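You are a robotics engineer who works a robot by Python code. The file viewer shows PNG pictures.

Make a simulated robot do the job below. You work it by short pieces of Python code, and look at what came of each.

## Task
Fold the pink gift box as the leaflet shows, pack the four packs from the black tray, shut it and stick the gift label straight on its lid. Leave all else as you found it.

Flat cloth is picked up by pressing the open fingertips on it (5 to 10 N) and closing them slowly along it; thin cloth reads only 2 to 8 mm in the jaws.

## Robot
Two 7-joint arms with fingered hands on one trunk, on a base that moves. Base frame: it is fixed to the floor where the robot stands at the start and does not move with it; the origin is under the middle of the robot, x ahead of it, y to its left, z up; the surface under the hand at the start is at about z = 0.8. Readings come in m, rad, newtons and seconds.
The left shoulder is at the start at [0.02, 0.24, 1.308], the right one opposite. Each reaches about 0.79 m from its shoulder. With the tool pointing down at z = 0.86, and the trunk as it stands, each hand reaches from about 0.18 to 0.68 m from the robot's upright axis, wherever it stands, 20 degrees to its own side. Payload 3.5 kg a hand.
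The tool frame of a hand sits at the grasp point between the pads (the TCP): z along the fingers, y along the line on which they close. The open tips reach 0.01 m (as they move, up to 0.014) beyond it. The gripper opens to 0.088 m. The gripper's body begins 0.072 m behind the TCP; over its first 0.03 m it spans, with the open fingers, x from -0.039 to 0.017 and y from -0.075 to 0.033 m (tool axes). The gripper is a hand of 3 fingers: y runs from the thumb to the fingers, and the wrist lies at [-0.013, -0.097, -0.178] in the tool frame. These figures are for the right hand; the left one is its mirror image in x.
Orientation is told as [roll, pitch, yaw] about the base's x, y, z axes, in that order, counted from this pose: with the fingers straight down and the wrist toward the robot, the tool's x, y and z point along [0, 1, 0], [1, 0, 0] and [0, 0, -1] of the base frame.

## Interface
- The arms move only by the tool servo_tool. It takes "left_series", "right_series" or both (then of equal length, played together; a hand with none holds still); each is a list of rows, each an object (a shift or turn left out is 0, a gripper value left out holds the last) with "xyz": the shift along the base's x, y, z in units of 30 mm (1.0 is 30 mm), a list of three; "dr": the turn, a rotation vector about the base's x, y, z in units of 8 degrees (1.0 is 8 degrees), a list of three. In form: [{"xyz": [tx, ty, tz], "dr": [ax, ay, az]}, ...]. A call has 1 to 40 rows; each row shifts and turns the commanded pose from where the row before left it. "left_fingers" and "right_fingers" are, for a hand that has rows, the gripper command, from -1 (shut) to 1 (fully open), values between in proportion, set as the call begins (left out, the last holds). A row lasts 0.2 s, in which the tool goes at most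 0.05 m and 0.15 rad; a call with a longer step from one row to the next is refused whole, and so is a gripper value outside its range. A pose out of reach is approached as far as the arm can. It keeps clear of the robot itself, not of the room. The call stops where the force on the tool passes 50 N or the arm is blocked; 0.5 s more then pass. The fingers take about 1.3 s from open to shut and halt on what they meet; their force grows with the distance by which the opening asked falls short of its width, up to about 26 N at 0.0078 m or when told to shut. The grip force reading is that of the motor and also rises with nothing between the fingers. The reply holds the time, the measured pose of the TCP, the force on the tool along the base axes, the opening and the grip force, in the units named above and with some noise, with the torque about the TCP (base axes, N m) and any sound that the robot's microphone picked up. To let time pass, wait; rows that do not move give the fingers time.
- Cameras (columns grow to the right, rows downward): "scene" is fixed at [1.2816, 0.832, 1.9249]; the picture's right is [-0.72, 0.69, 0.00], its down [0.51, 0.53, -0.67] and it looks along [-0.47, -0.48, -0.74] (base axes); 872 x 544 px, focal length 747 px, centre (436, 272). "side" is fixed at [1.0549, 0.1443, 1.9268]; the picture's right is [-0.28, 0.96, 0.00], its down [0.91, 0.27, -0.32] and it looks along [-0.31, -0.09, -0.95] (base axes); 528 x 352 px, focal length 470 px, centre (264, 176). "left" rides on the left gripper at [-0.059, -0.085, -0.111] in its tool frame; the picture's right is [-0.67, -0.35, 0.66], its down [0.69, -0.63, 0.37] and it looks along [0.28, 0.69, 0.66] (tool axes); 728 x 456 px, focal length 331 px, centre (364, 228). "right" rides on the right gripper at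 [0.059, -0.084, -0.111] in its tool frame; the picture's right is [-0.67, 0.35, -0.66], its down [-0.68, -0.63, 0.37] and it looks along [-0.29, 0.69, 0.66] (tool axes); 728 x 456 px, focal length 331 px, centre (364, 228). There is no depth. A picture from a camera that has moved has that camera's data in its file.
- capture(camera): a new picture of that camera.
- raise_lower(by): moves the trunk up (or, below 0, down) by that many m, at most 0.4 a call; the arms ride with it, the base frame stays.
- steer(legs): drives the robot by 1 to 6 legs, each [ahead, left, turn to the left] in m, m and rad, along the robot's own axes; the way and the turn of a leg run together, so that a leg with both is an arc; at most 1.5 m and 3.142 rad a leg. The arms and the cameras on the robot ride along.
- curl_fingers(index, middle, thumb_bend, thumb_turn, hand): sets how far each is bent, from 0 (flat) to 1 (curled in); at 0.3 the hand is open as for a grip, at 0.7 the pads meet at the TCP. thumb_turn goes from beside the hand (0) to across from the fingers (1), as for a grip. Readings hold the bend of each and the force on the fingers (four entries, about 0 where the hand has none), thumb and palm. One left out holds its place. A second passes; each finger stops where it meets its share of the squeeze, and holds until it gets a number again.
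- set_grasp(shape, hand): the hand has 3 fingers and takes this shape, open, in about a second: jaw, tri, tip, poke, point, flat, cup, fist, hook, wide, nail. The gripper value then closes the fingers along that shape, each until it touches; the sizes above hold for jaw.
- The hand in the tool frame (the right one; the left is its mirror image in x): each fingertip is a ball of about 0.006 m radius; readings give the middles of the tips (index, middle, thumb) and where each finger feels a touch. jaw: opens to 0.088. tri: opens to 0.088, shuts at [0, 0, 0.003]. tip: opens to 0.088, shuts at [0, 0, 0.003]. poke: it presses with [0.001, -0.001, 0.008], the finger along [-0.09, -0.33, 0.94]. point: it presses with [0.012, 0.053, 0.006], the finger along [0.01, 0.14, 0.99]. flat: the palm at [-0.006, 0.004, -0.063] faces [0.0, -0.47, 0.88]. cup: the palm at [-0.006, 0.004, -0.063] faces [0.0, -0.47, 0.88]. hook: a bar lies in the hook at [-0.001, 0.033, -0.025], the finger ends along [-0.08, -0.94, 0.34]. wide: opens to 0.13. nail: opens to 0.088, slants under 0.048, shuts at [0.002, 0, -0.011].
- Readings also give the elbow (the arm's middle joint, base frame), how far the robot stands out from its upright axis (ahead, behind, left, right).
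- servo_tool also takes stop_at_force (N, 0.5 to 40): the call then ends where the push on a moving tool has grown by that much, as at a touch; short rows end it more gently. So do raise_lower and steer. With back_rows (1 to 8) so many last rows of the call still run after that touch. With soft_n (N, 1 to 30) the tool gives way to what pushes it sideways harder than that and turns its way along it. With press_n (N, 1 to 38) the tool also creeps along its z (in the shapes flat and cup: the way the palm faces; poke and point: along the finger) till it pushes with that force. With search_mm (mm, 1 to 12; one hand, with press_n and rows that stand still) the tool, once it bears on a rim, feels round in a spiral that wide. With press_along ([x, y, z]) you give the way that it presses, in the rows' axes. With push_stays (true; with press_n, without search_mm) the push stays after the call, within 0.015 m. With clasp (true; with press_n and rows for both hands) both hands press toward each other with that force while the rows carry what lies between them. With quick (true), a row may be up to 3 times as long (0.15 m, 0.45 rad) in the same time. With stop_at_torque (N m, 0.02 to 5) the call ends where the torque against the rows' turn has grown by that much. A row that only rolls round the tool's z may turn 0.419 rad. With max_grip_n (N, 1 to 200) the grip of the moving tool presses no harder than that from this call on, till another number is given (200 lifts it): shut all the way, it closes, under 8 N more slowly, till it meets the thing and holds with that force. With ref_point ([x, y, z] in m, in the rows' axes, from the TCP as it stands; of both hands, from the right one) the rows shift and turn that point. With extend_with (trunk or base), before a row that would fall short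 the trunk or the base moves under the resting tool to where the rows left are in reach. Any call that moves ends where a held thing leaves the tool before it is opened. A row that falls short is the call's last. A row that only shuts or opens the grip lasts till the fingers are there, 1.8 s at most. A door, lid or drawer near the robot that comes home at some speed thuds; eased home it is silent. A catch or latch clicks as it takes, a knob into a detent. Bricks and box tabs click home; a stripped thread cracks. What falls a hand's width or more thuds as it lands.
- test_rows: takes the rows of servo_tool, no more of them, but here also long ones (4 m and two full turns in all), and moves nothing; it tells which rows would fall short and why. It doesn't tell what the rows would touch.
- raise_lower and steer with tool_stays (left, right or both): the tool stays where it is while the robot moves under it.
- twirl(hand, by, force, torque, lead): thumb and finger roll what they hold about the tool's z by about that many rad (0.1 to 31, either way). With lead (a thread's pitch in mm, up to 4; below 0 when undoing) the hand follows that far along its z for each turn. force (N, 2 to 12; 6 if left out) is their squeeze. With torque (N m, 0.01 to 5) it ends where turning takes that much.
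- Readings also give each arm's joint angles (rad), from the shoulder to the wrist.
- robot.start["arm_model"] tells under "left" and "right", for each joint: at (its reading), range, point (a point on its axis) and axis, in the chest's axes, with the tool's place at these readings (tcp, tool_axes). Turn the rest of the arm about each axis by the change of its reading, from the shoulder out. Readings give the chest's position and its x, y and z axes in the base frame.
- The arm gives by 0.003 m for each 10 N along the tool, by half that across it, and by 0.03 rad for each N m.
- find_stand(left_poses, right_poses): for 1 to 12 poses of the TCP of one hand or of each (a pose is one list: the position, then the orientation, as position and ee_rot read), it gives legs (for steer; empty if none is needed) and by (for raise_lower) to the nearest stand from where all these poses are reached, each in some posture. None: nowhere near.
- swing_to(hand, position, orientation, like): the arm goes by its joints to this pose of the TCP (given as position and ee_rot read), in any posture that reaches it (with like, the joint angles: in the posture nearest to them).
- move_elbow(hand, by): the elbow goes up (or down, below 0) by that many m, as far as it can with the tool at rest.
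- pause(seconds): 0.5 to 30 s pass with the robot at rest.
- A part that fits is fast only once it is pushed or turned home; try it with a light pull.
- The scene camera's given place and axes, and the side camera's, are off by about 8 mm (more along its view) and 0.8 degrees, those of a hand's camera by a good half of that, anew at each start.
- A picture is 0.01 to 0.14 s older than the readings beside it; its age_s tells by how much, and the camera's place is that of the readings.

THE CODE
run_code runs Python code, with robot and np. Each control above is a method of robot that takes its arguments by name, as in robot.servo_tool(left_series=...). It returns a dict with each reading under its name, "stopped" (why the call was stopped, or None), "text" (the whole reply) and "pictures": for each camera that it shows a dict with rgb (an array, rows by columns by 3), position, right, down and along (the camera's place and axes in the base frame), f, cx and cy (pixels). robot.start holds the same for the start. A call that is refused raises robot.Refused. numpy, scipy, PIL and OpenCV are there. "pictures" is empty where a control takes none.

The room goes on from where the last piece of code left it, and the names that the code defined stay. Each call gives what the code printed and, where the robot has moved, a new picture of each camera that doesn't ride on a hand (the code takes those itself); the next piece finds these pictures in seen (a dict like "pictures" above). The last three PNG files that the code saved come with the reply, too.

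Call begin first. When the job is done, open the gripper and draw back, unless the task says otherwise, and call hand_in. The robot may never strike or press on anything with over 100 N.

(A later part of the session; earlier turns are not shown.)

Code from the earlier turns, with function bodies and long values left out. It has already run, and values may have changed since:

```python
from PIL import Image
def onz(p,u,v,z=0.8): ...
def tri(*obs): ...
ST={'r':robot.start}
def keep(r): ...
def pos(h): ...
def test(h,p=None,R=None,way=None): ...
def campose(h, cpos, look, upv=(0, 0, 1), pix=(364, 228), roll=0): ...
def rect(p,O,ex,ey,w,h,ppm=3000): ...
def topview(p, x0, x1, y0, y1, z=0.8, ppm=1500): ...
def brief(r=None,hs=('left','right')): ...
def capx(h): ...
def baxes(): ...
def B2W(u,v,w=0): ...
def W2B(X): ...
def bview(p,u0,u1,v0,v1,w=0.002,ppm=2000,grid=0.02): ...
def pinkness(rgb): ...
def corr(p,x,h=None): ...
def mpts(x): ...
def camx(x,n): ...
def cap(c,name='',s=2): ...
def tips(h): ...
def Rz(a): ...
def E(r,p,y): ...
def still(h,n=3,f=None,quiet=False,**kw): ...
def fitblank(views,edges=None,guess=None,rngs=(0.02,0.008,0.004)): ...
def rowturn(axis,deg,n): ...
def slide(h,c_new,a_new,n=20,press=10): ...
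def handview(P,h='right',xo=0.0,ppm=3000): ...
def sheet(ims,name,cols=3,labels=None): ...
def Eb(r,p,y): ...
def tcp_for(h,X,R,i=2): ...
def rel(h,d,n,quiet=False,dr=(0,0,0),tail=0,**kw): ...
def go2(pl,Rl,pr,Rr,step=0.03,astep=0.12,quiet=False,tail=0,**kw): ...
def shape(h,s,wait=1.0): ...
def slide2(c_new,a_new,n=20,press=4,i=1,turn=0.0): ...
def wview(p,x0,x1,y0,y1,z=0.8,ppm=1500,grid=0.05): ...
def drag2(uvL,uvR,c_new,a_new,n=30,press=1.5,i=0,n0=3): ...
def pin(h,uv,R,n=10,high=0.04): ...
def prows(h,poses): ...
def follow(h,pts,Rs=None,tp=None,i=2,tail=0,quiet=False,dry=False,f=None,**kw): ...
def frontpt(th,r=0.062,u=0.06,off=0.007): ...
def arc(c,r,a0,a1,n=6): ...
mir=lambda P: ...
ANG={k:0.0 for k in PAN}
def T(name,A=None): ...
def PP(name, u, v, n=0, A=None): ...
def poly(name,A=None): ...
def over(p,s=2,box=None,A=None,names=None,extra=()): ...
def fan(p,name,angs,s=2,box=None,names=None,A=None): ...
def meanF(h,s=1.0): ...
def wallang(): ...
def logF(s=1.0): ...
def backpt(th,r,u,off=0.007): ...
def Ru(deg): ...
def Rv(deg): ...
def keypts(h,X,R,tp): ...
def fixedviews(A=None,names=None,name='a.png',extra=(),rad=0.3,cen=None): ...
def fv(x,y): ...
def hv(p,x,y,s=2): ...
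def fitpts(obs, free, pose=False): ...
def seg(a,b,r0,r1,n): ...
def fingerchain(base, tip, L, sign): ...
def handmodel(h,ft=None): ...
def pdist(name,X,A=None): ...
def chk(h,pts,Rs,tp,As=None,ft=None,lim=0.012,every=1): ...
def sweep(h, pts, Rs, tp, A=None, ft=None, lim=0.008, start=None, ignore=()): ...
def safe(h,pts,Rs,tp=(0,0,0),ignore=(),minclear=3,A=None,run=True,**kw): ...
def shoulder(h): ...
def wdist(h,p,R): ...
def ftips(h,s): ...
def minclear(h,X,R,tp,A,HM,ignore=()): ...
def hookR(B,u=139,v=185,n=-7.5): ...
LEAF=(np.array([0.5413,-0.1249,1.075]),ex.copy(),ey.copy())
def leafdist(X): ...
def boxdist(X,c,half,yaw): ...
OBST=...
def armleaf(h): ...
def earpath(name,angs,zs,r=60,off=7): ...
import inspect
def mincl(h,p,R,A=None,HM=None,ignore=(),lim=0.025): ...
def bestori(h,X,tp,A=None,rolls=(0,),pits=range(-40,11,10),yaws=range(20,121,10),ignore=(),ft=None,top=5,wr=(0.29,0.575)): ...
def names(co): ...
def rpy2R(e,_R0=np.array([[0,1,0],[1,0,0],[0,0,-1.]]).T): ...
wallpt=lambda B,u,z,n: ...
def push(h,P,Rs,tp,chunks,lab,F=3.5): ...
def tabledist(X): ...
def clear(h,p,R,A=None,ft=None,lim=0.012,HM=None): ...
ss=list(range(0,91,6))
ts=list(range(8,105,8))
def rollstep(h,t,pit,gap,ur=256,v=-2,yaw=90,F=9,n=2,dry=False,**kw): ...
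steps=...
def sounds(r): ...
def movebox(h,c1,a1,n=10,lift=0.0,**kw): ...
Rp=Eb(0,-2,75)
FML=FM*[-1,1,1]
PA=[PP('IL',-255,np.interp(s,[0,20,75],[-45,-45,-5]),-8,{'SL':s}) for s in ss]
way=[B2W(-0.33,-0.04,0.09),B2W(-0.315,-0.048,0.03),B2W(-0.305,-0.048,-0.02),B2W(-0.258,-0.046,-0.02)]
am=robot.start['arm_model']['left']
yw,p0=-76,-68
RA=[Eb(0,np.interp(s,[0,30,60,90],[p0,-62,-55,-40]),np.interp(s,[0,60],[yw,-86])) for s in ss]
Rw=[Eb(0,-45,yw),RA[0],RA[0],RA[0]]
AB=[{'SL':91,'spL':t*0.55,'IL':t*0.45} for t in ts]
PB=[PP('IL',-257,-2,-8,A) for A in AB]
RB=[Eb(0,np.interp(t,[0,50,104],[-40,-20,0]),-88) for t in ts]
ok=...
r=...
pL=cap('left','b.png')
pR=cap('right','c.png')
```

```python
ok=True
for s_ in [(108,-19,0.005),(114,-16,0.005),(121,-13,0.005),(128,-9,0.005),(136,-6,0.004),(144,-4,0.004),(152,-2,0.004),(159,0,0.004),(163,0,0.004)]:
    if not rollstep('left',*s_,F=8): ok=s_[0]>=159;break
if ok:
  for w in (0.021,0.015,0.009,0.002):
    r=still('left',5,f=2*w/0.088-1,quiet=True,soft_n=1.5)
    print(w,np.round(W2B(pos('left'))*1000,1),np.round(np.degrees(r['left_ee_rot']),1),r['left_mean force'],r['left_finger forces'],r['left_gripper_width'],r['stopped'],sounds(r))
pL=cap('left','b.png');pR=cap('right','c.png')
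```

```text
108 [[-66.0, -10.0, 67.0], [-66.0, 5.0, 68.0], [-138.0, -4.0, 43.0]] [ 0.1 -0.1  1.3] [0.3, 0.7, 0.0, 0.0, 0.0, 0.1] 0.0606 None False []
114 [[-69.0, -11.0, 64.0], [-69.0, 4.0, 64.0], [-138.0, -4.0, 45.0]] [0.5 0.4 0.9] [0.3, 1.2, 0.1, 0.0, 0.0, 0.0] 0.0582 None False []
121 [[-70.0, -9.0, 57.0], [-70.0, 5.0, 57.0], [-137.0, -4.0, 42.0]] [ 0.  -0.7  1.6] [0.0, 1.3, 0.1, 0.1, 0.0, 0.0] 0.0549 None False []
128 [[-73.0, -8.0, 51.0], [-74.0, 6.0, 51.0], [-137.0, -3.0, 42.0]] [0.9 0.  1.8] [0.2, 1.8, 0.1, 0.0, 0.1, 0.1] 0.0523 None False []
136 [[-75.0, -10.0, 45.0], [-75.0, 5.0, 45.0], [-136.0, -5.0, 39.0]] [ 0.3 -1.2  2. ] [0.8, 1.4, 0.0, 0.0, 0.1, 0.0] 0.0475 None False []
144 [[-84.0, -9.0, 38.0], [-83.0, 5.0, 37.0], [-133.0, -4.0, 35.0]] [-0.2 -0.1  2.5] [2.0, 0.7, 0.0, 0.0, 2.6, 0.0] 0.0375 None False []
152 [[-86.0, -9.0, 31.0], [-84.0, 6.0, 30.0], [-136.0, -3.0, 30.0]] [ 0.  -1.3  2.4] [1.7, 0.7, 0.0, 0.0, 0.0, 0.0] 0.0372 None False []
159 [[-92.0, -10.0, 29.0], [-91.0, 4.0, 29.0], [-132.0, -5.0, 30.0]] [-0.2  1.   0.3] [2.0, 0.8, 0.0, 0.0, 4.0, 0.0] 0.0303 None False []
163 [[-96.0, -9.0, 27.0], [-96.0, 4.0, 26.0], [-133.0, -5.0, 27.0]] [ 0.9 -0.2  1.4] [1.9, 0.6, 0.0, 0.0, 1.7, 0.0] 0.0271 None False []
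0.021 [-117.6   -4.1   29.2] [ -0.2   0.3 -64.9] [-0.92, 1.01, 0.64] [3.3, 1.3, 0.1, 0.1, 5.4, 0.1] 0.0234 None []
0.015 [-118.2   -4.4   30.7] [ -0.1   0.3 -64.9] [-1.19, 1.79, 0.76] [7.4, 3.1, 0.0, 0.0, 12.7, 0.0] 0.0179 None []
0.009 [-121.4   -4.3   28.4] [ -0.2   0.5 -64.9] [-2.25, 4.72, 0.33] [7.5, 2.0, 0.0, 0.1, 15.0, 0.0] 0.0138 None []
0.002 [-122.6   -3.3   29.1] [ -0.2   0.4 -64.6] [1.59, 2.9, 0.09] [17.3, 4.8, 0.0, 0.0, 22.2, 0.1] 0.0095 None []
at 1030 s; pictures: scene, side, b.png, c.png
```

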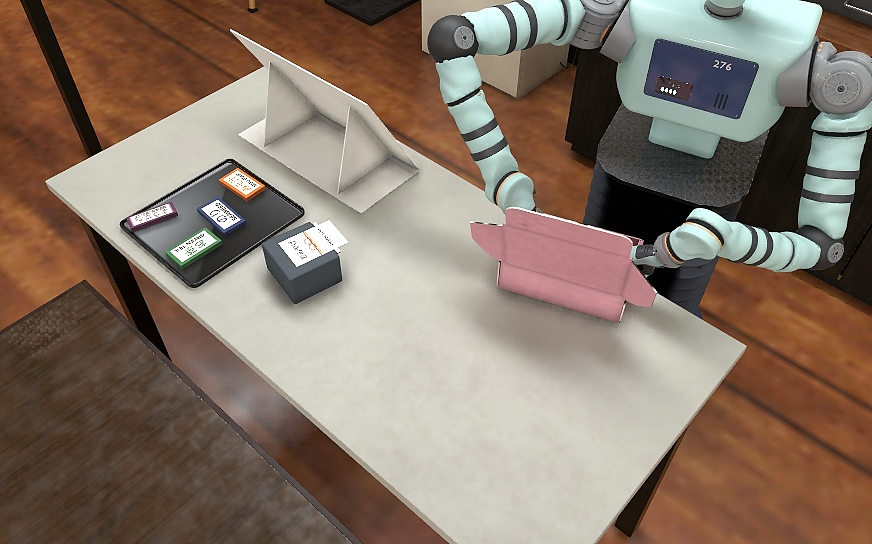

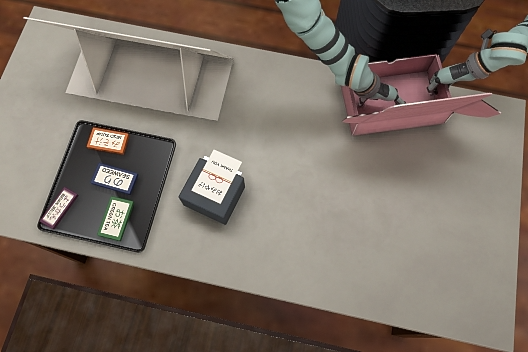

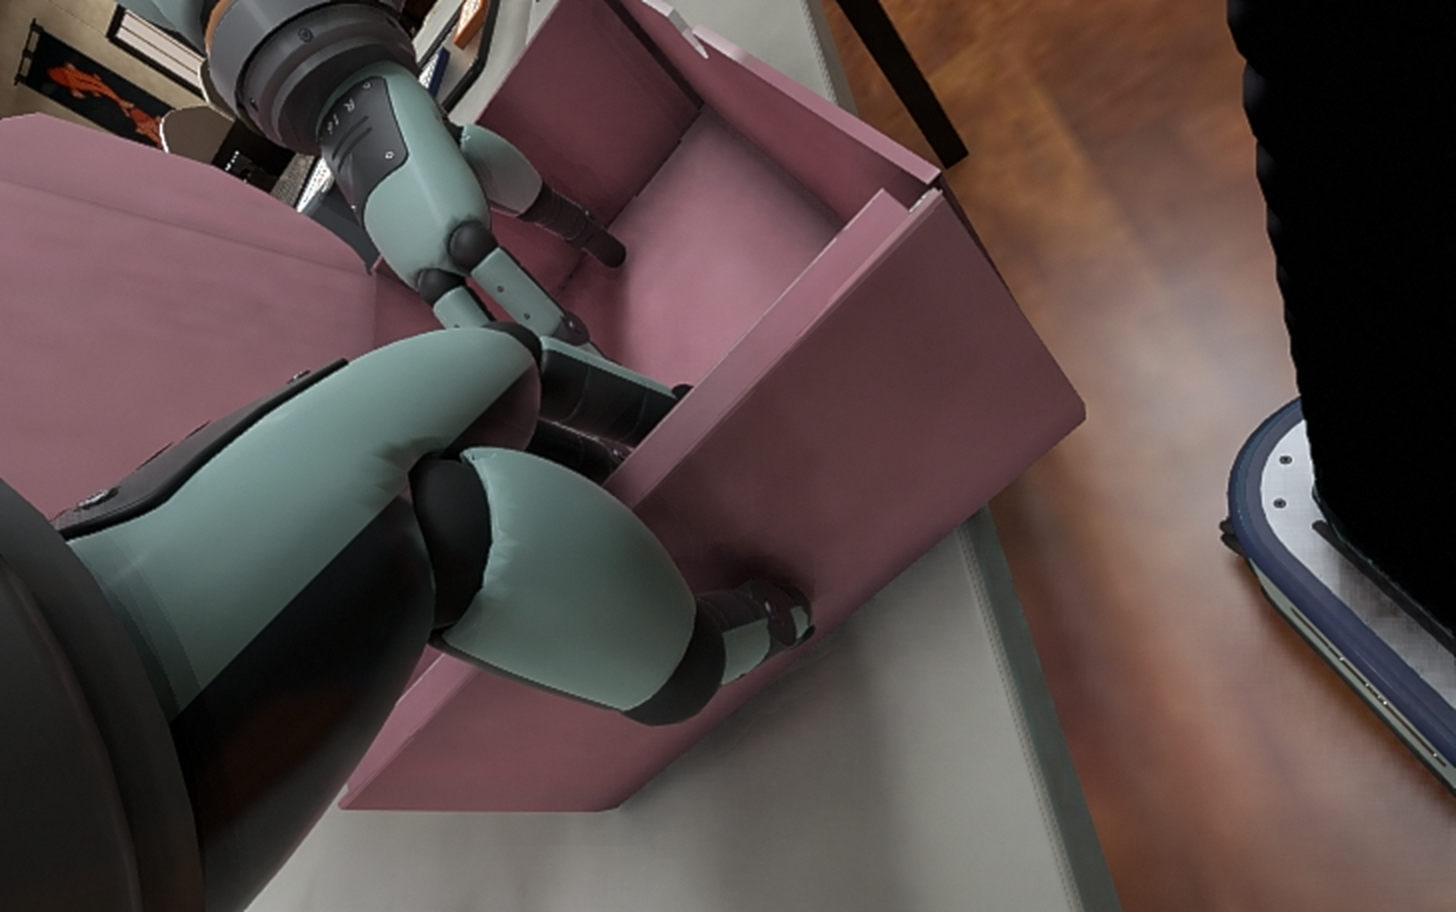

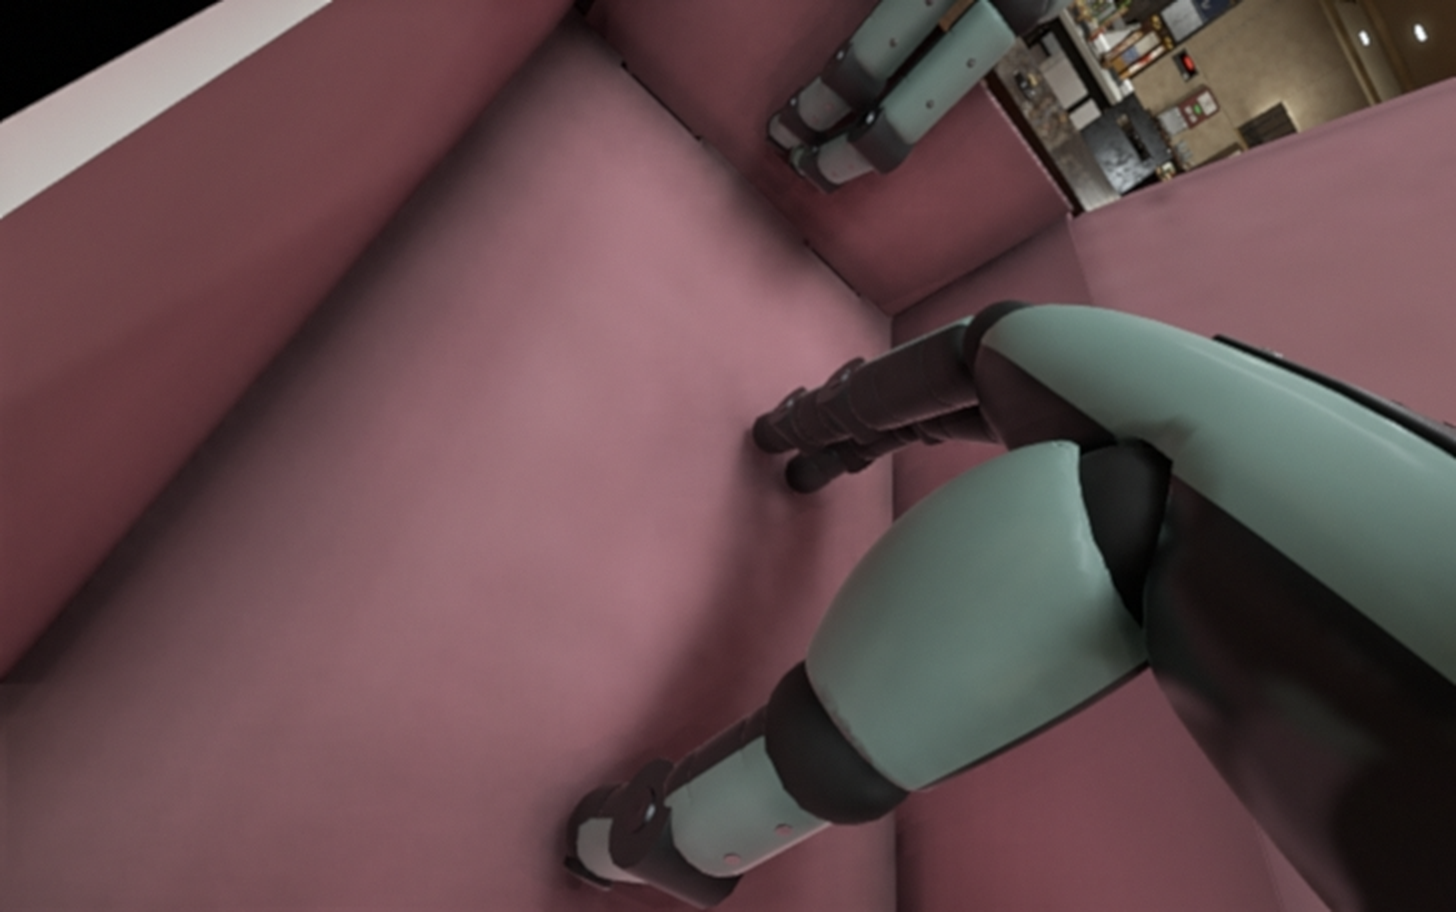

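```python
r=still('left',6,f=-1,quiet=True,soft_n=1.5);brief(r,('left',));print(np.round(W2B(pos('left'))*1000,1))
r=keep(robot.pause(seconds=1));print(sounds(r),r['left_gripper_width'])
pR=cap('right');Image.fromarray(pR['rgb']).crop((260,0,620,200)).resize((1440,800),Image.LANCZOS).save('c.png')
```

```text
left p [0.3362 0.4146 0.8294] e [ -0.1   0.3 -64.7] F [1.9, 0.1, 0.5] w 0.0091 ff [16.6, 5.9, 0.0, 0.1, 21.8, 0.0]
  >> left_mean force: [0.83, 1.7, -0.01]
  >> left_touch: [[-0.0094, 0.0064, 0.0019], [0.0085, 0.0059, 0.002], [-0.0019, -0.0035, 0.0007]]
  >> right_mean force: [0.62, -3.61, 19.12]
  >> right_still pressing with: 18
  >> right_touch: [-, [-0.0071, 0.0535, 0.0099], [0.0042, -0.0526, 0.0066]]
  >> stops so far: 1, the hardest at 52 N
t 1032.9 stopped None
[-125.2   -3.1   29.4]
[] 0.0091
at 1034 s; pictures: scene, side, c.png
```

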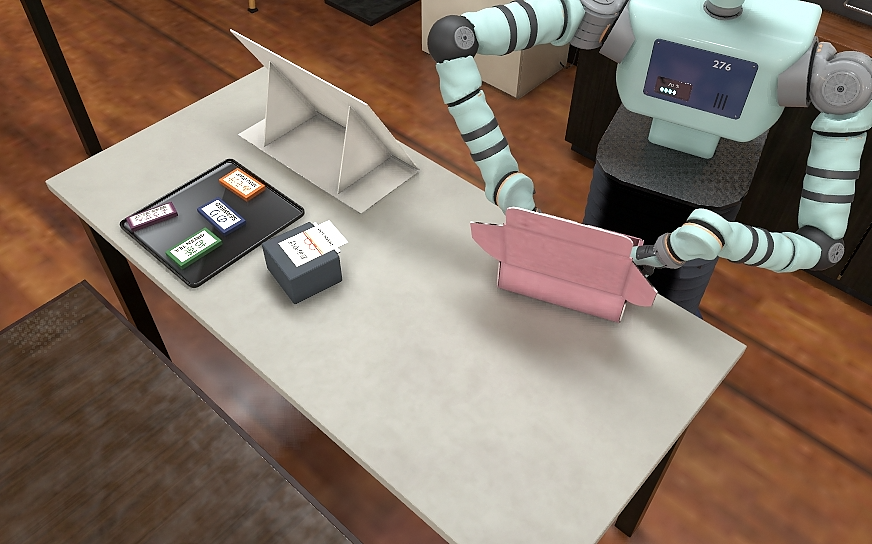

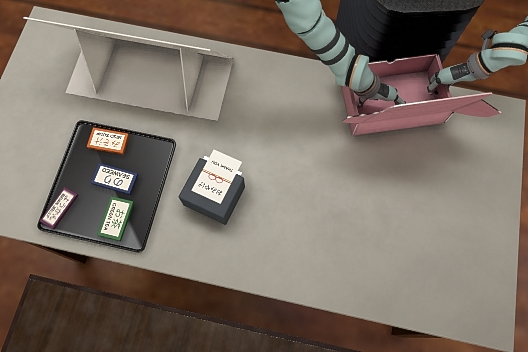

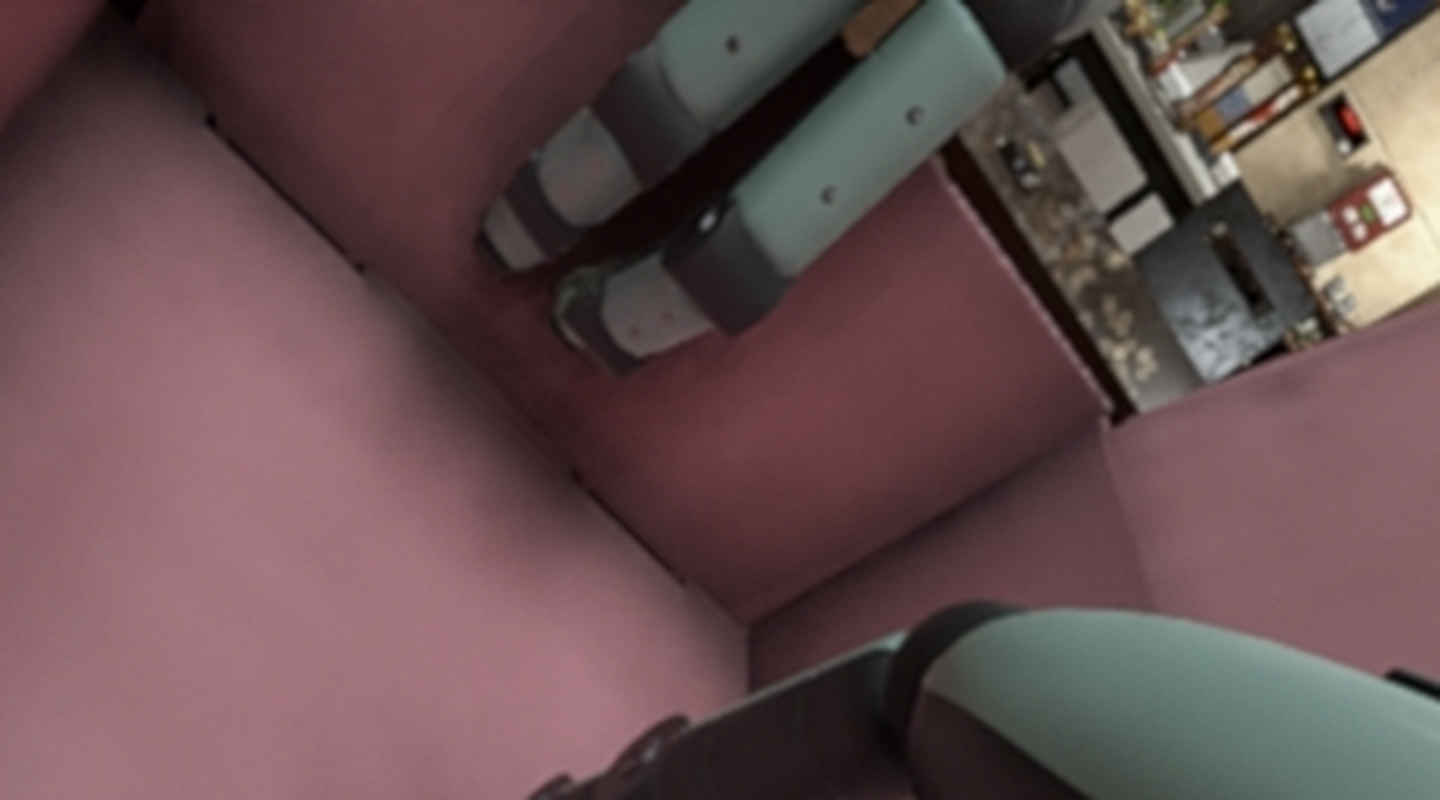

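```python
r=still('left',6,f=0.0,quiet=True);print(sounds(r),r['left_finger forces'])
keep(robot.pause(seconds=1))
pR2=cap('right');Image.fromarray(pR2['rgb']).crop((260,0,620,200)).resize((1440,800),Image.LANCZOS).save('c.png')
pL=cap('left','b.png')
```

```text
['heard: click, click, click, click'] [0.1, 0.0, 0.1, 0.0, 0.0, 0.0]
at 1041 s; pictures: scene, side, c.png, b.png
```

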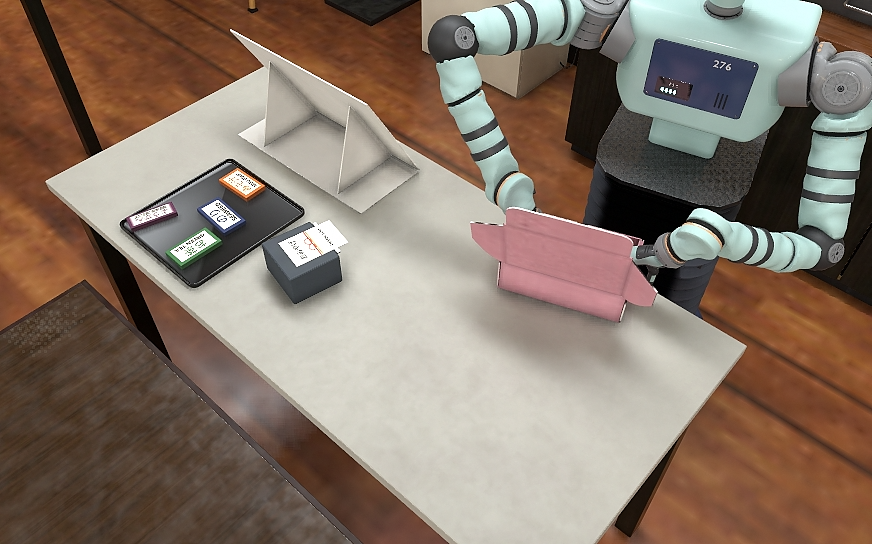

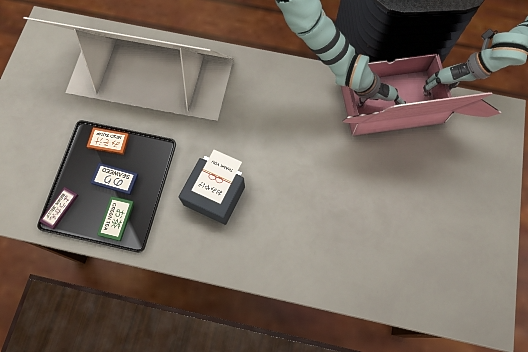

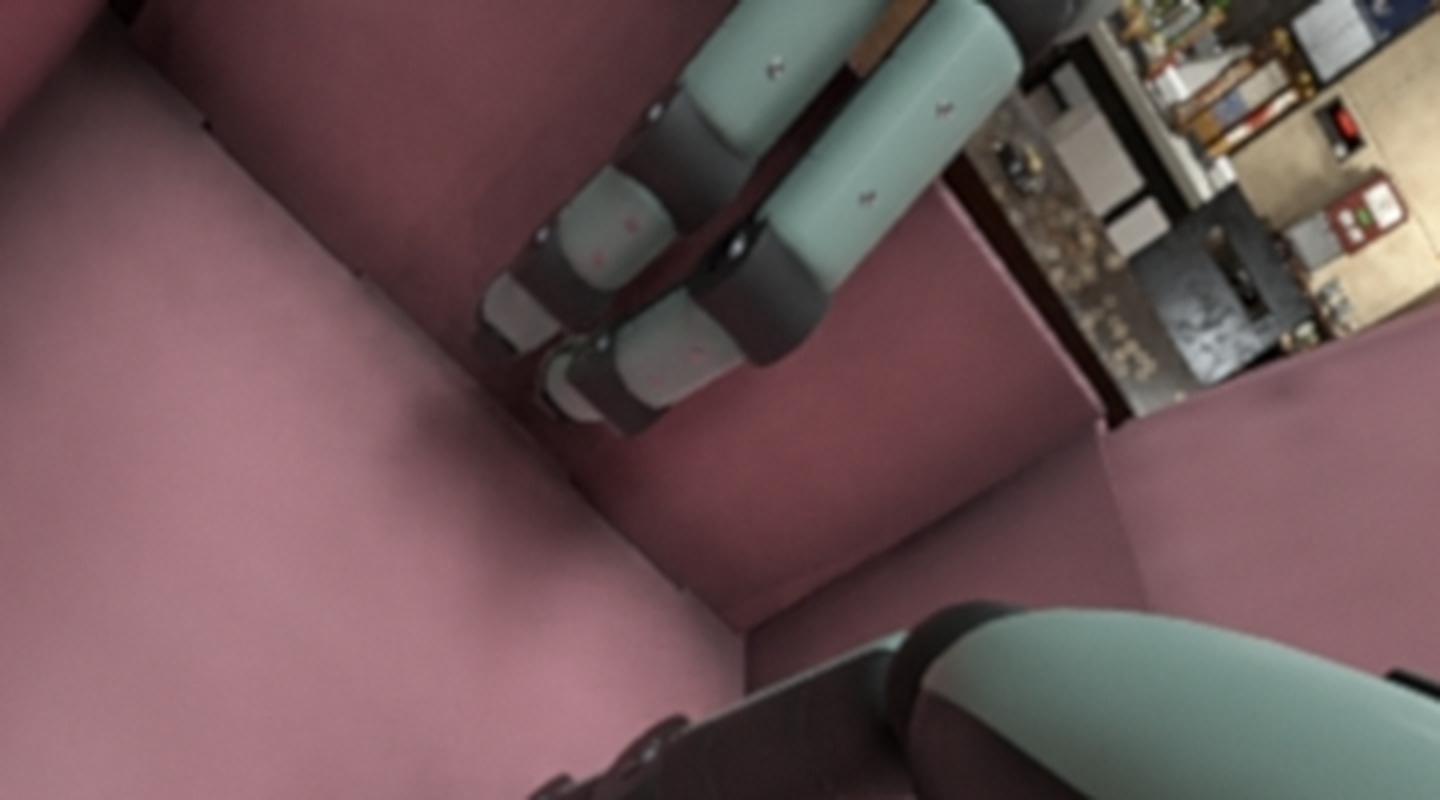

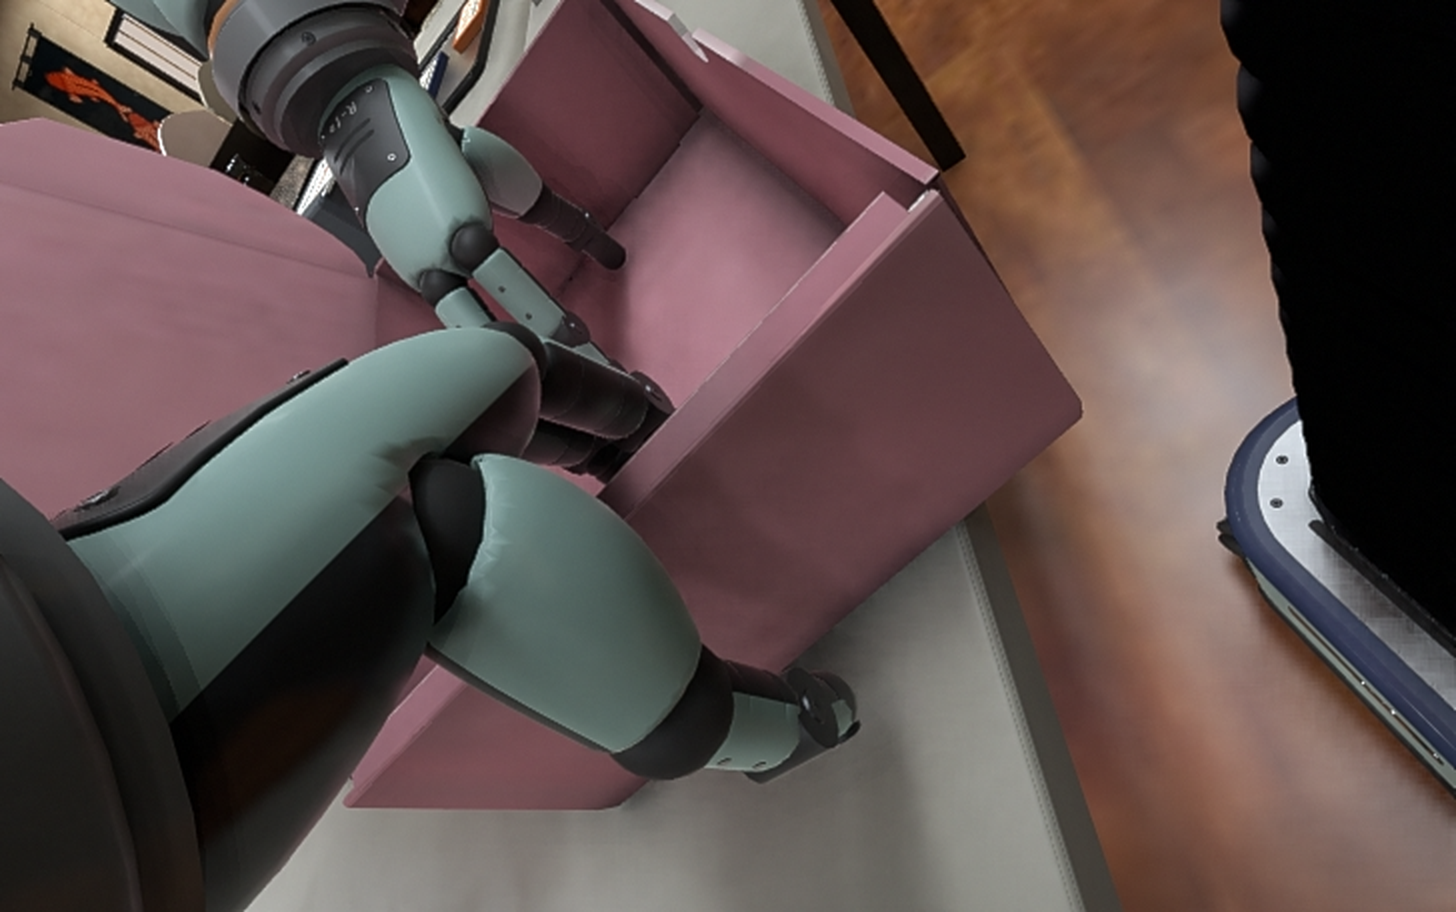

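```python
ANG.update(SL=90,spL=90,IL=90,F=89.5,B=90.5)
rel('left',[0,0,0.085],4,quiet=True)
still('left',2,f=1,quiet=True)
rel('right',[0,0,0.02],2,quiet=True)
safe('right',[B2W(0.035,0.005,0.06),B2W(0.04,0.0,0.115),B2W(0.115,-0.003,0.12)],[Rp,Rp,Eb(0,0,90)],quiet=True)
pR=cap('right','c.png');pL=cap('left','b.png')
ps=fixedviews(names=[],cen=np.array([0.8,-0.3,0.82]),rad=0.22)
```

```text
5 every row is in reach
at 1053 s; pictures: scene, side, c.png, b.png, a.png
```

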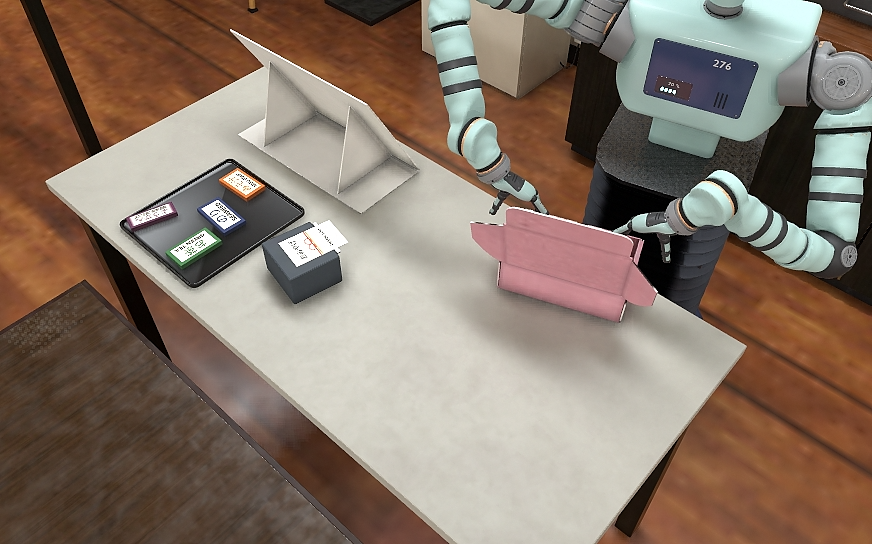

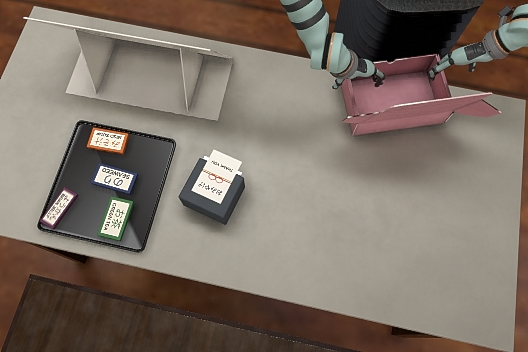

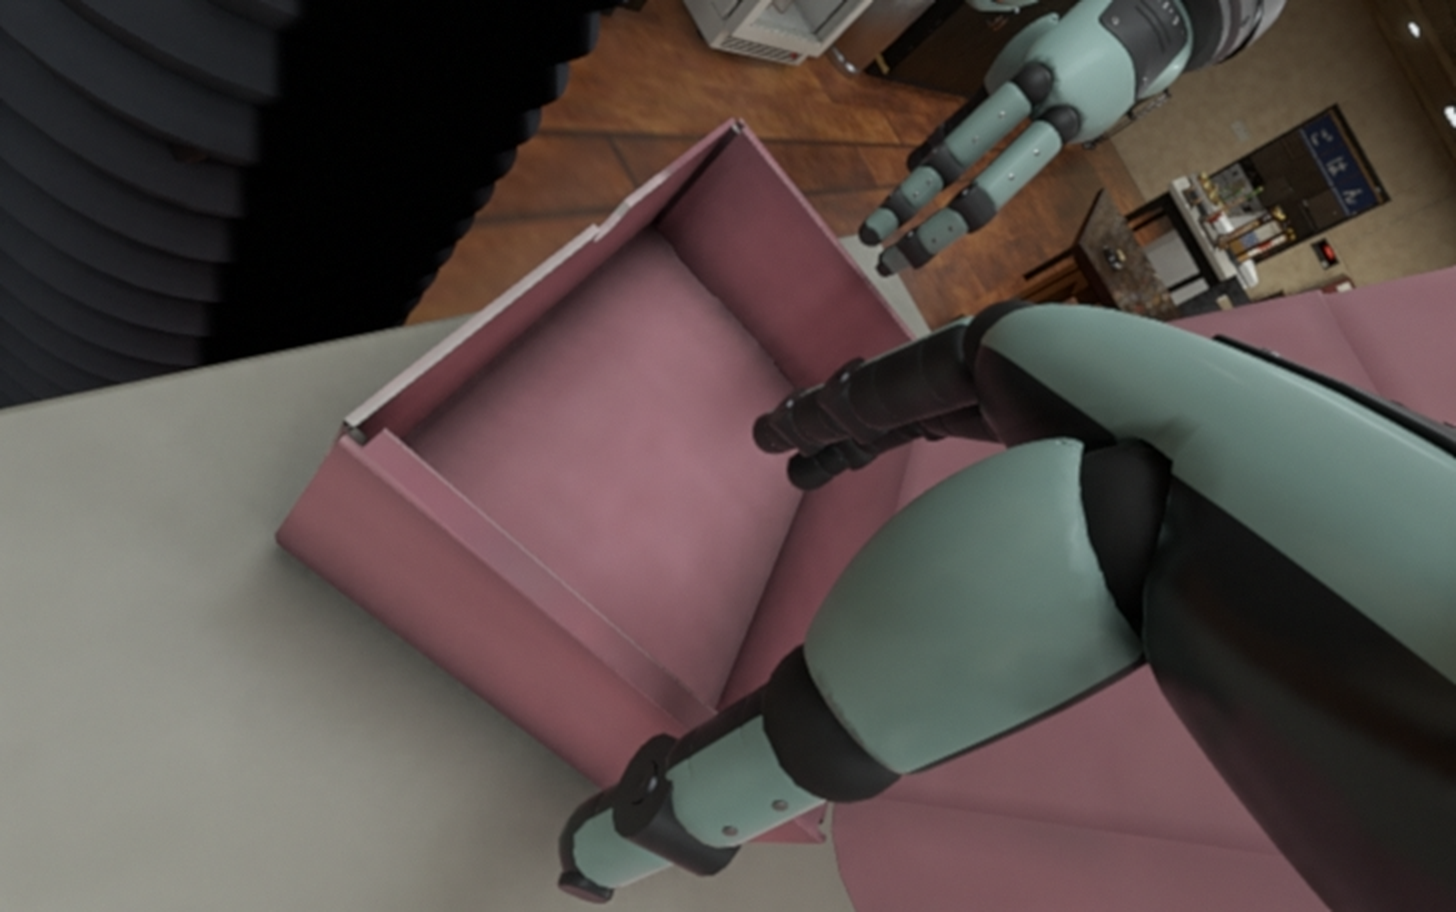

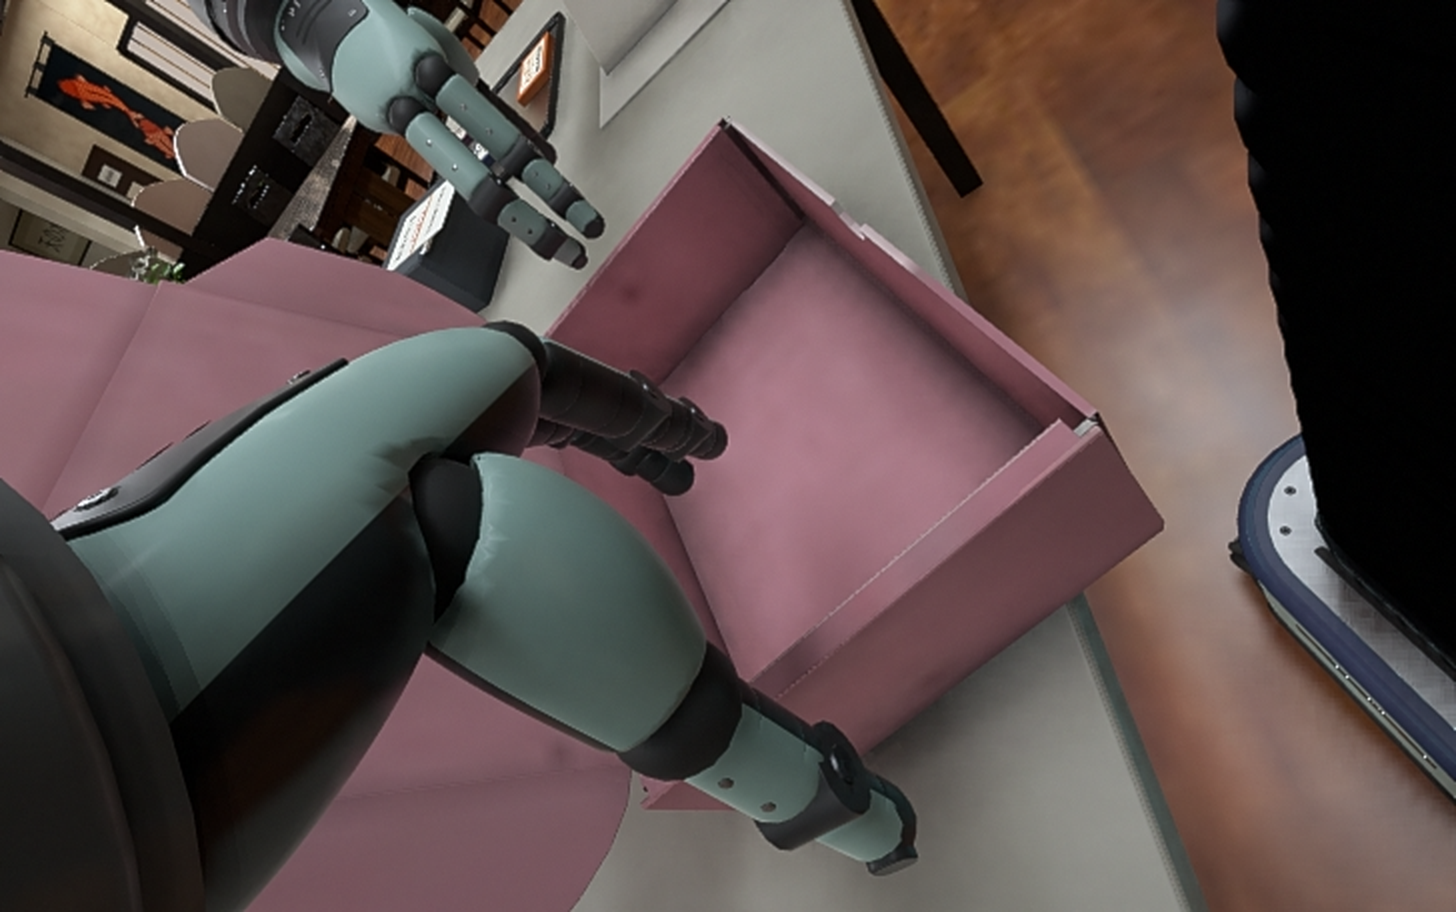

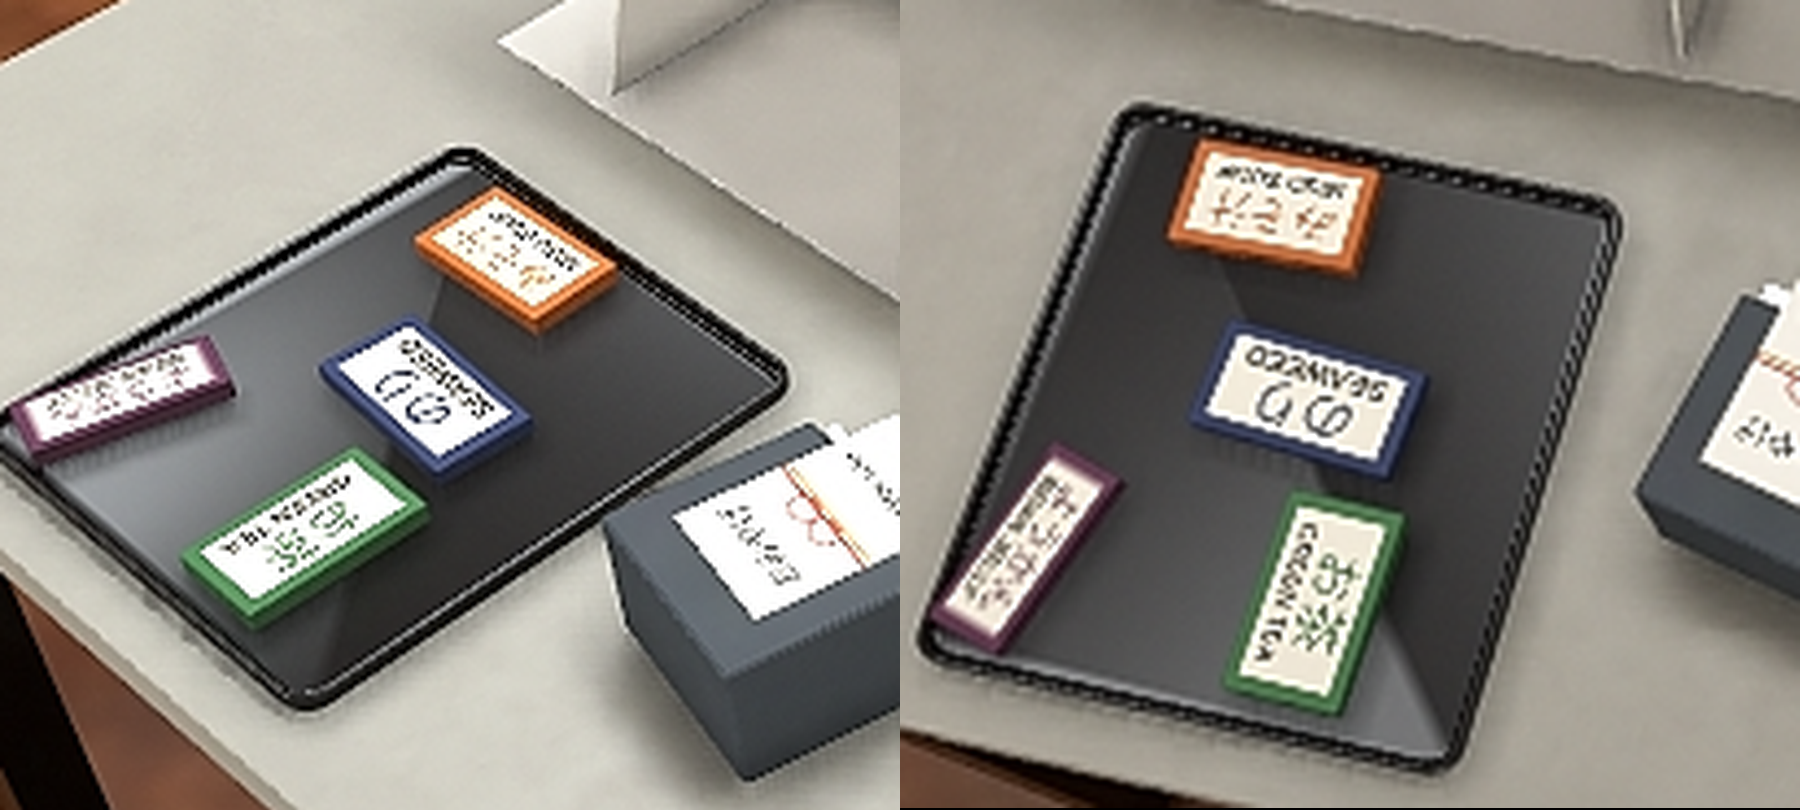

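```python
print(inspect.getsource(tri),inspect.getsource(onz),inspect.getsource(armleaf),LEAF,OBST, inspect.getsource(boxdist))
cor={'orange':[((499,188),(1200,140)),((617,262),(1383,170)),((537,322),(1358,262)),((416,240),(1169,235))],
'blue':[((412,315),(1230,320)),((533,420),(1428,372)),((440,470),(1390,468)),((320,362),(1188,418))],
'green':[((356,448),(1290,492)),((430,503),(1404,512)),((250,618),(1338,708)),((182,555),(1224,685))],
'purple':[((207,337),(1057,443)),((236,382),(1122,480)),((38,455),(995,652)),((8,408),(930,612))],
'tray':[((460,152),(1128,108)),((785,380),(1617,212)),((305,700),(1455,765)),((-10,428),(920,645))]}
def tri2(*obs):
    A=np.zeros((3,3));b=np.zeros(3)
    for p,x,y in obs:
        d=p['along']+p['right']*(x-p['cx'])/p['f']+p['down']*(y-p['cy'])/p['f'];d=d/np.linalg.norm(d);M=np.eye(3)-np.outer(d,d);A+=M;b+=M@p['position']
    return np.linalg.solve(A,b)
for k,v in cor.items():
    Q=np.array([tri2(fv(*a),fv(*b)) for a,b in v]);e=np.roll(Q,-1,0)-Q
    print(k,np.round(Q.mean(0),4),'sides',np.round(np.linalg.norm(e[:,:2],axis=1)*1000),'dirs',np.round(np.degrees(np.arctan2(e[:,1],e[:,0]))),'z',np.round(Q[:,2],3))
    if k=='tray':print(Q)
```

```text
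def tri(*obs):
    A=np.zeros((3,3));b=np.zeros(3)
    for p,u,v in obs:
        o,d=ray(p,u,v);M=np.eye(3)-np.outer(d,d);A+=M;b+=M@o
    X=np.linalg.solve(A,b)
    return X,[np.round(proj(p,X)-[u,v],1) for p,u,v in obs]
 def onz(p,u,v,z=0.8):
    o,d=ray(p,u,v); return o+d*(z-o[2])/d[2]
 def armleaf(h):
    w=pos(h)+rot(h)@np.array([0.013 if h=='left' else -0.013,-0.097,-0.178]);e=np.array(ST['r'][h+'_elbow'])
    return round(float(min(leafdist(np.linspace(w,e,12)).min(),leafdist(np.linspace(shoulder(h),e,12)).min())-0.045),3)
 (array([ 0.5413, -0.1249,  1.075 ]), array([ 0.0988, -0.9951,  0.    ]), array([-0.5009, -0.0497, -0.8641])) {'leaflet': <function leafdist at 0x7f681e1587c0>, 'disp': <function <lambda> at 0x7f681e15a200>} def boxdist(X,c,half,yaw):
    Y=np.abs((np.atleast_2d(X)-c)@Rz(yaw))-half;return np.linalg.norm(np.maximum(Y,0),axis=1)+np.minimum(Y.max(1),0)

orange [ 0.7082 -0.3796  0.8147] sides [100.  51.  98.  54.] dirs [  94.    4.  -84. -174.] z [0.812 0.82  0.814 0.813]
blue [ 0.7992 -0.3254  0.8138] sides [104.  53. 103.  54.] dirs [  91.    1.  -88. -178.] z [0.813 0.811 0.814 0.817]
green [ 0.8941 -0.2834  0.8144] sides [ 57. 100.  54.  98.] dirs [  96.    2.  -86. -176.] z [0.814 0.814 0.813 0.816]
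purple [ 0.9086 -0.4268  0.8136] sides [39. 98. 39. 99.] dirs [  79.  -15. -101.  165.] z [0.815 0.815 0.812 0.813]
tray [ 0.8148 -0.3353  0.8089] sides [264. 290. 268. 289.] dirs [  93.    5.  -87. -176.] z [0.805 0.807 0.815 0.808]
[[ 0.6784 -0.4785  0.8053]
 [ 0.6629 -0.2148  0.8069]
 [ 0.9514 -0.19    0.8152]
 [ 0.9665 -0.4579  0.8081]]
at 1053 s; pictures: none, as the robot has not moved
```

```python
PK={'orange':dict(c=np.array([0.7082,-0.3796]),L=0.099,W=0.053,a=95),'blue':dict(c=np.array([0.7992,-0.3254]),L=0.1035,W=0.0535,a=91.5),'green':dict(c=np.array([0.8941,-0.2834]),L=0.099,W=0.0555,a=3.5),'purple':dict(c=np.array([0.9086,-0.4268]),L=0.0985,W=0.039,a=-14)}
still('right',3,f=-0.1,quiet=True)
safe('right',[B2W(0.118,-0.003,0.085),B2W(0.118,-0.003,0.036)],Eb(0,0,90),quiet=True,stop_at_force=4)
r=still('right',7,f=-1,max_grip_n=18,soft_n=1)
movebox('right',[0.455,0.28,0.8],np.radians(3.6),n=14,quiet=True)
still('right',5,f=-0.2,quiet=True,max_grip_n=200)
rel('right',[0,0,0.085],4,quiet=True)
ps=fixedviews(cen=B2W(0,0,0.05))
S=ps[0]
for nm,px in (('white cab near corner',(520,97)),('white cab left',(422,50)),('white cab right',(570,62)),('mat',(372,26)),('mat2',(325,5)),('dark cab',(566,145)),('dark cab2',(590,160)),('post foot',(135,325)),('post foot2',(170,360)),('chair foot',(252,12)),('floor tl',(0,0))):
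    print(nm,np.round(onz(S,*px,0.0),2))
print('post at table height',np.round(onz(S,95,150,0.8),2),'other table corner',np.round(onz(S,86,280,0.75),2),np.round(onz(S,355,543,0.75),2))
print('table corners',[np.round(onz(S,*q,0.8),3) for q in((47,181),(262,70),(746,348))])
```

```text
3 every row is in reach
right p [0.4367 0.1935 0.8353] e [  0.2  -0.1 114.6] F [-0.5, -0.1, -0.7] w 0.0049 ff [12.5, 4.9, 0.0, 0.0, 17.4, 0.0]
  >> left_mean force: [0.46, 0.01, 0.13]
  >> right_mean force: [0.26, 0.04, -0.02]
  >> right_touch: [[0.0061, 0.0042, 0.0032], [-0.0093, 0.0035, 0.0032], [0.0008, -0.0045, 0.0024]]
  >> stops so far: 1, the hardest at 52 N
t 1061.2 stopped None
14 every row is in reach
white cab near corner [-0.92 -0.89  0.  ]
white cab left [-0.87 -1.47  0.  ]
white cab right [-1.3  -0.92  0.  ]
mat [-0.84 -1.8   0.  ]
mat2 [-0.8  -2.12  0.  ]
dark cab [-0.8  -0.54 -0.  ]
dark cab2 [-0.8  -0.41  0.  ]
post foot [ 0.94 -0.92  0.  ]
post foot2 [ 0.93 -0.72  0.  ]
chair foot [-0.49 -2.32  0.  ]
floor tl [ 0.37 -3.32  0.  ]
post at table height [ 0.89 -0.74  0.8 ] other table corner [ 1.09 -0.42  0.75] [1.04 0.4  0.75]
table corners [array([ 1.017, -0.709,  0.8  ]), array([ 0.401, -0.741,  0.8  ]), array([0.291, 0.647, 0.8  ])]
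at 1068 s; pictures: scene, side, a.png
```

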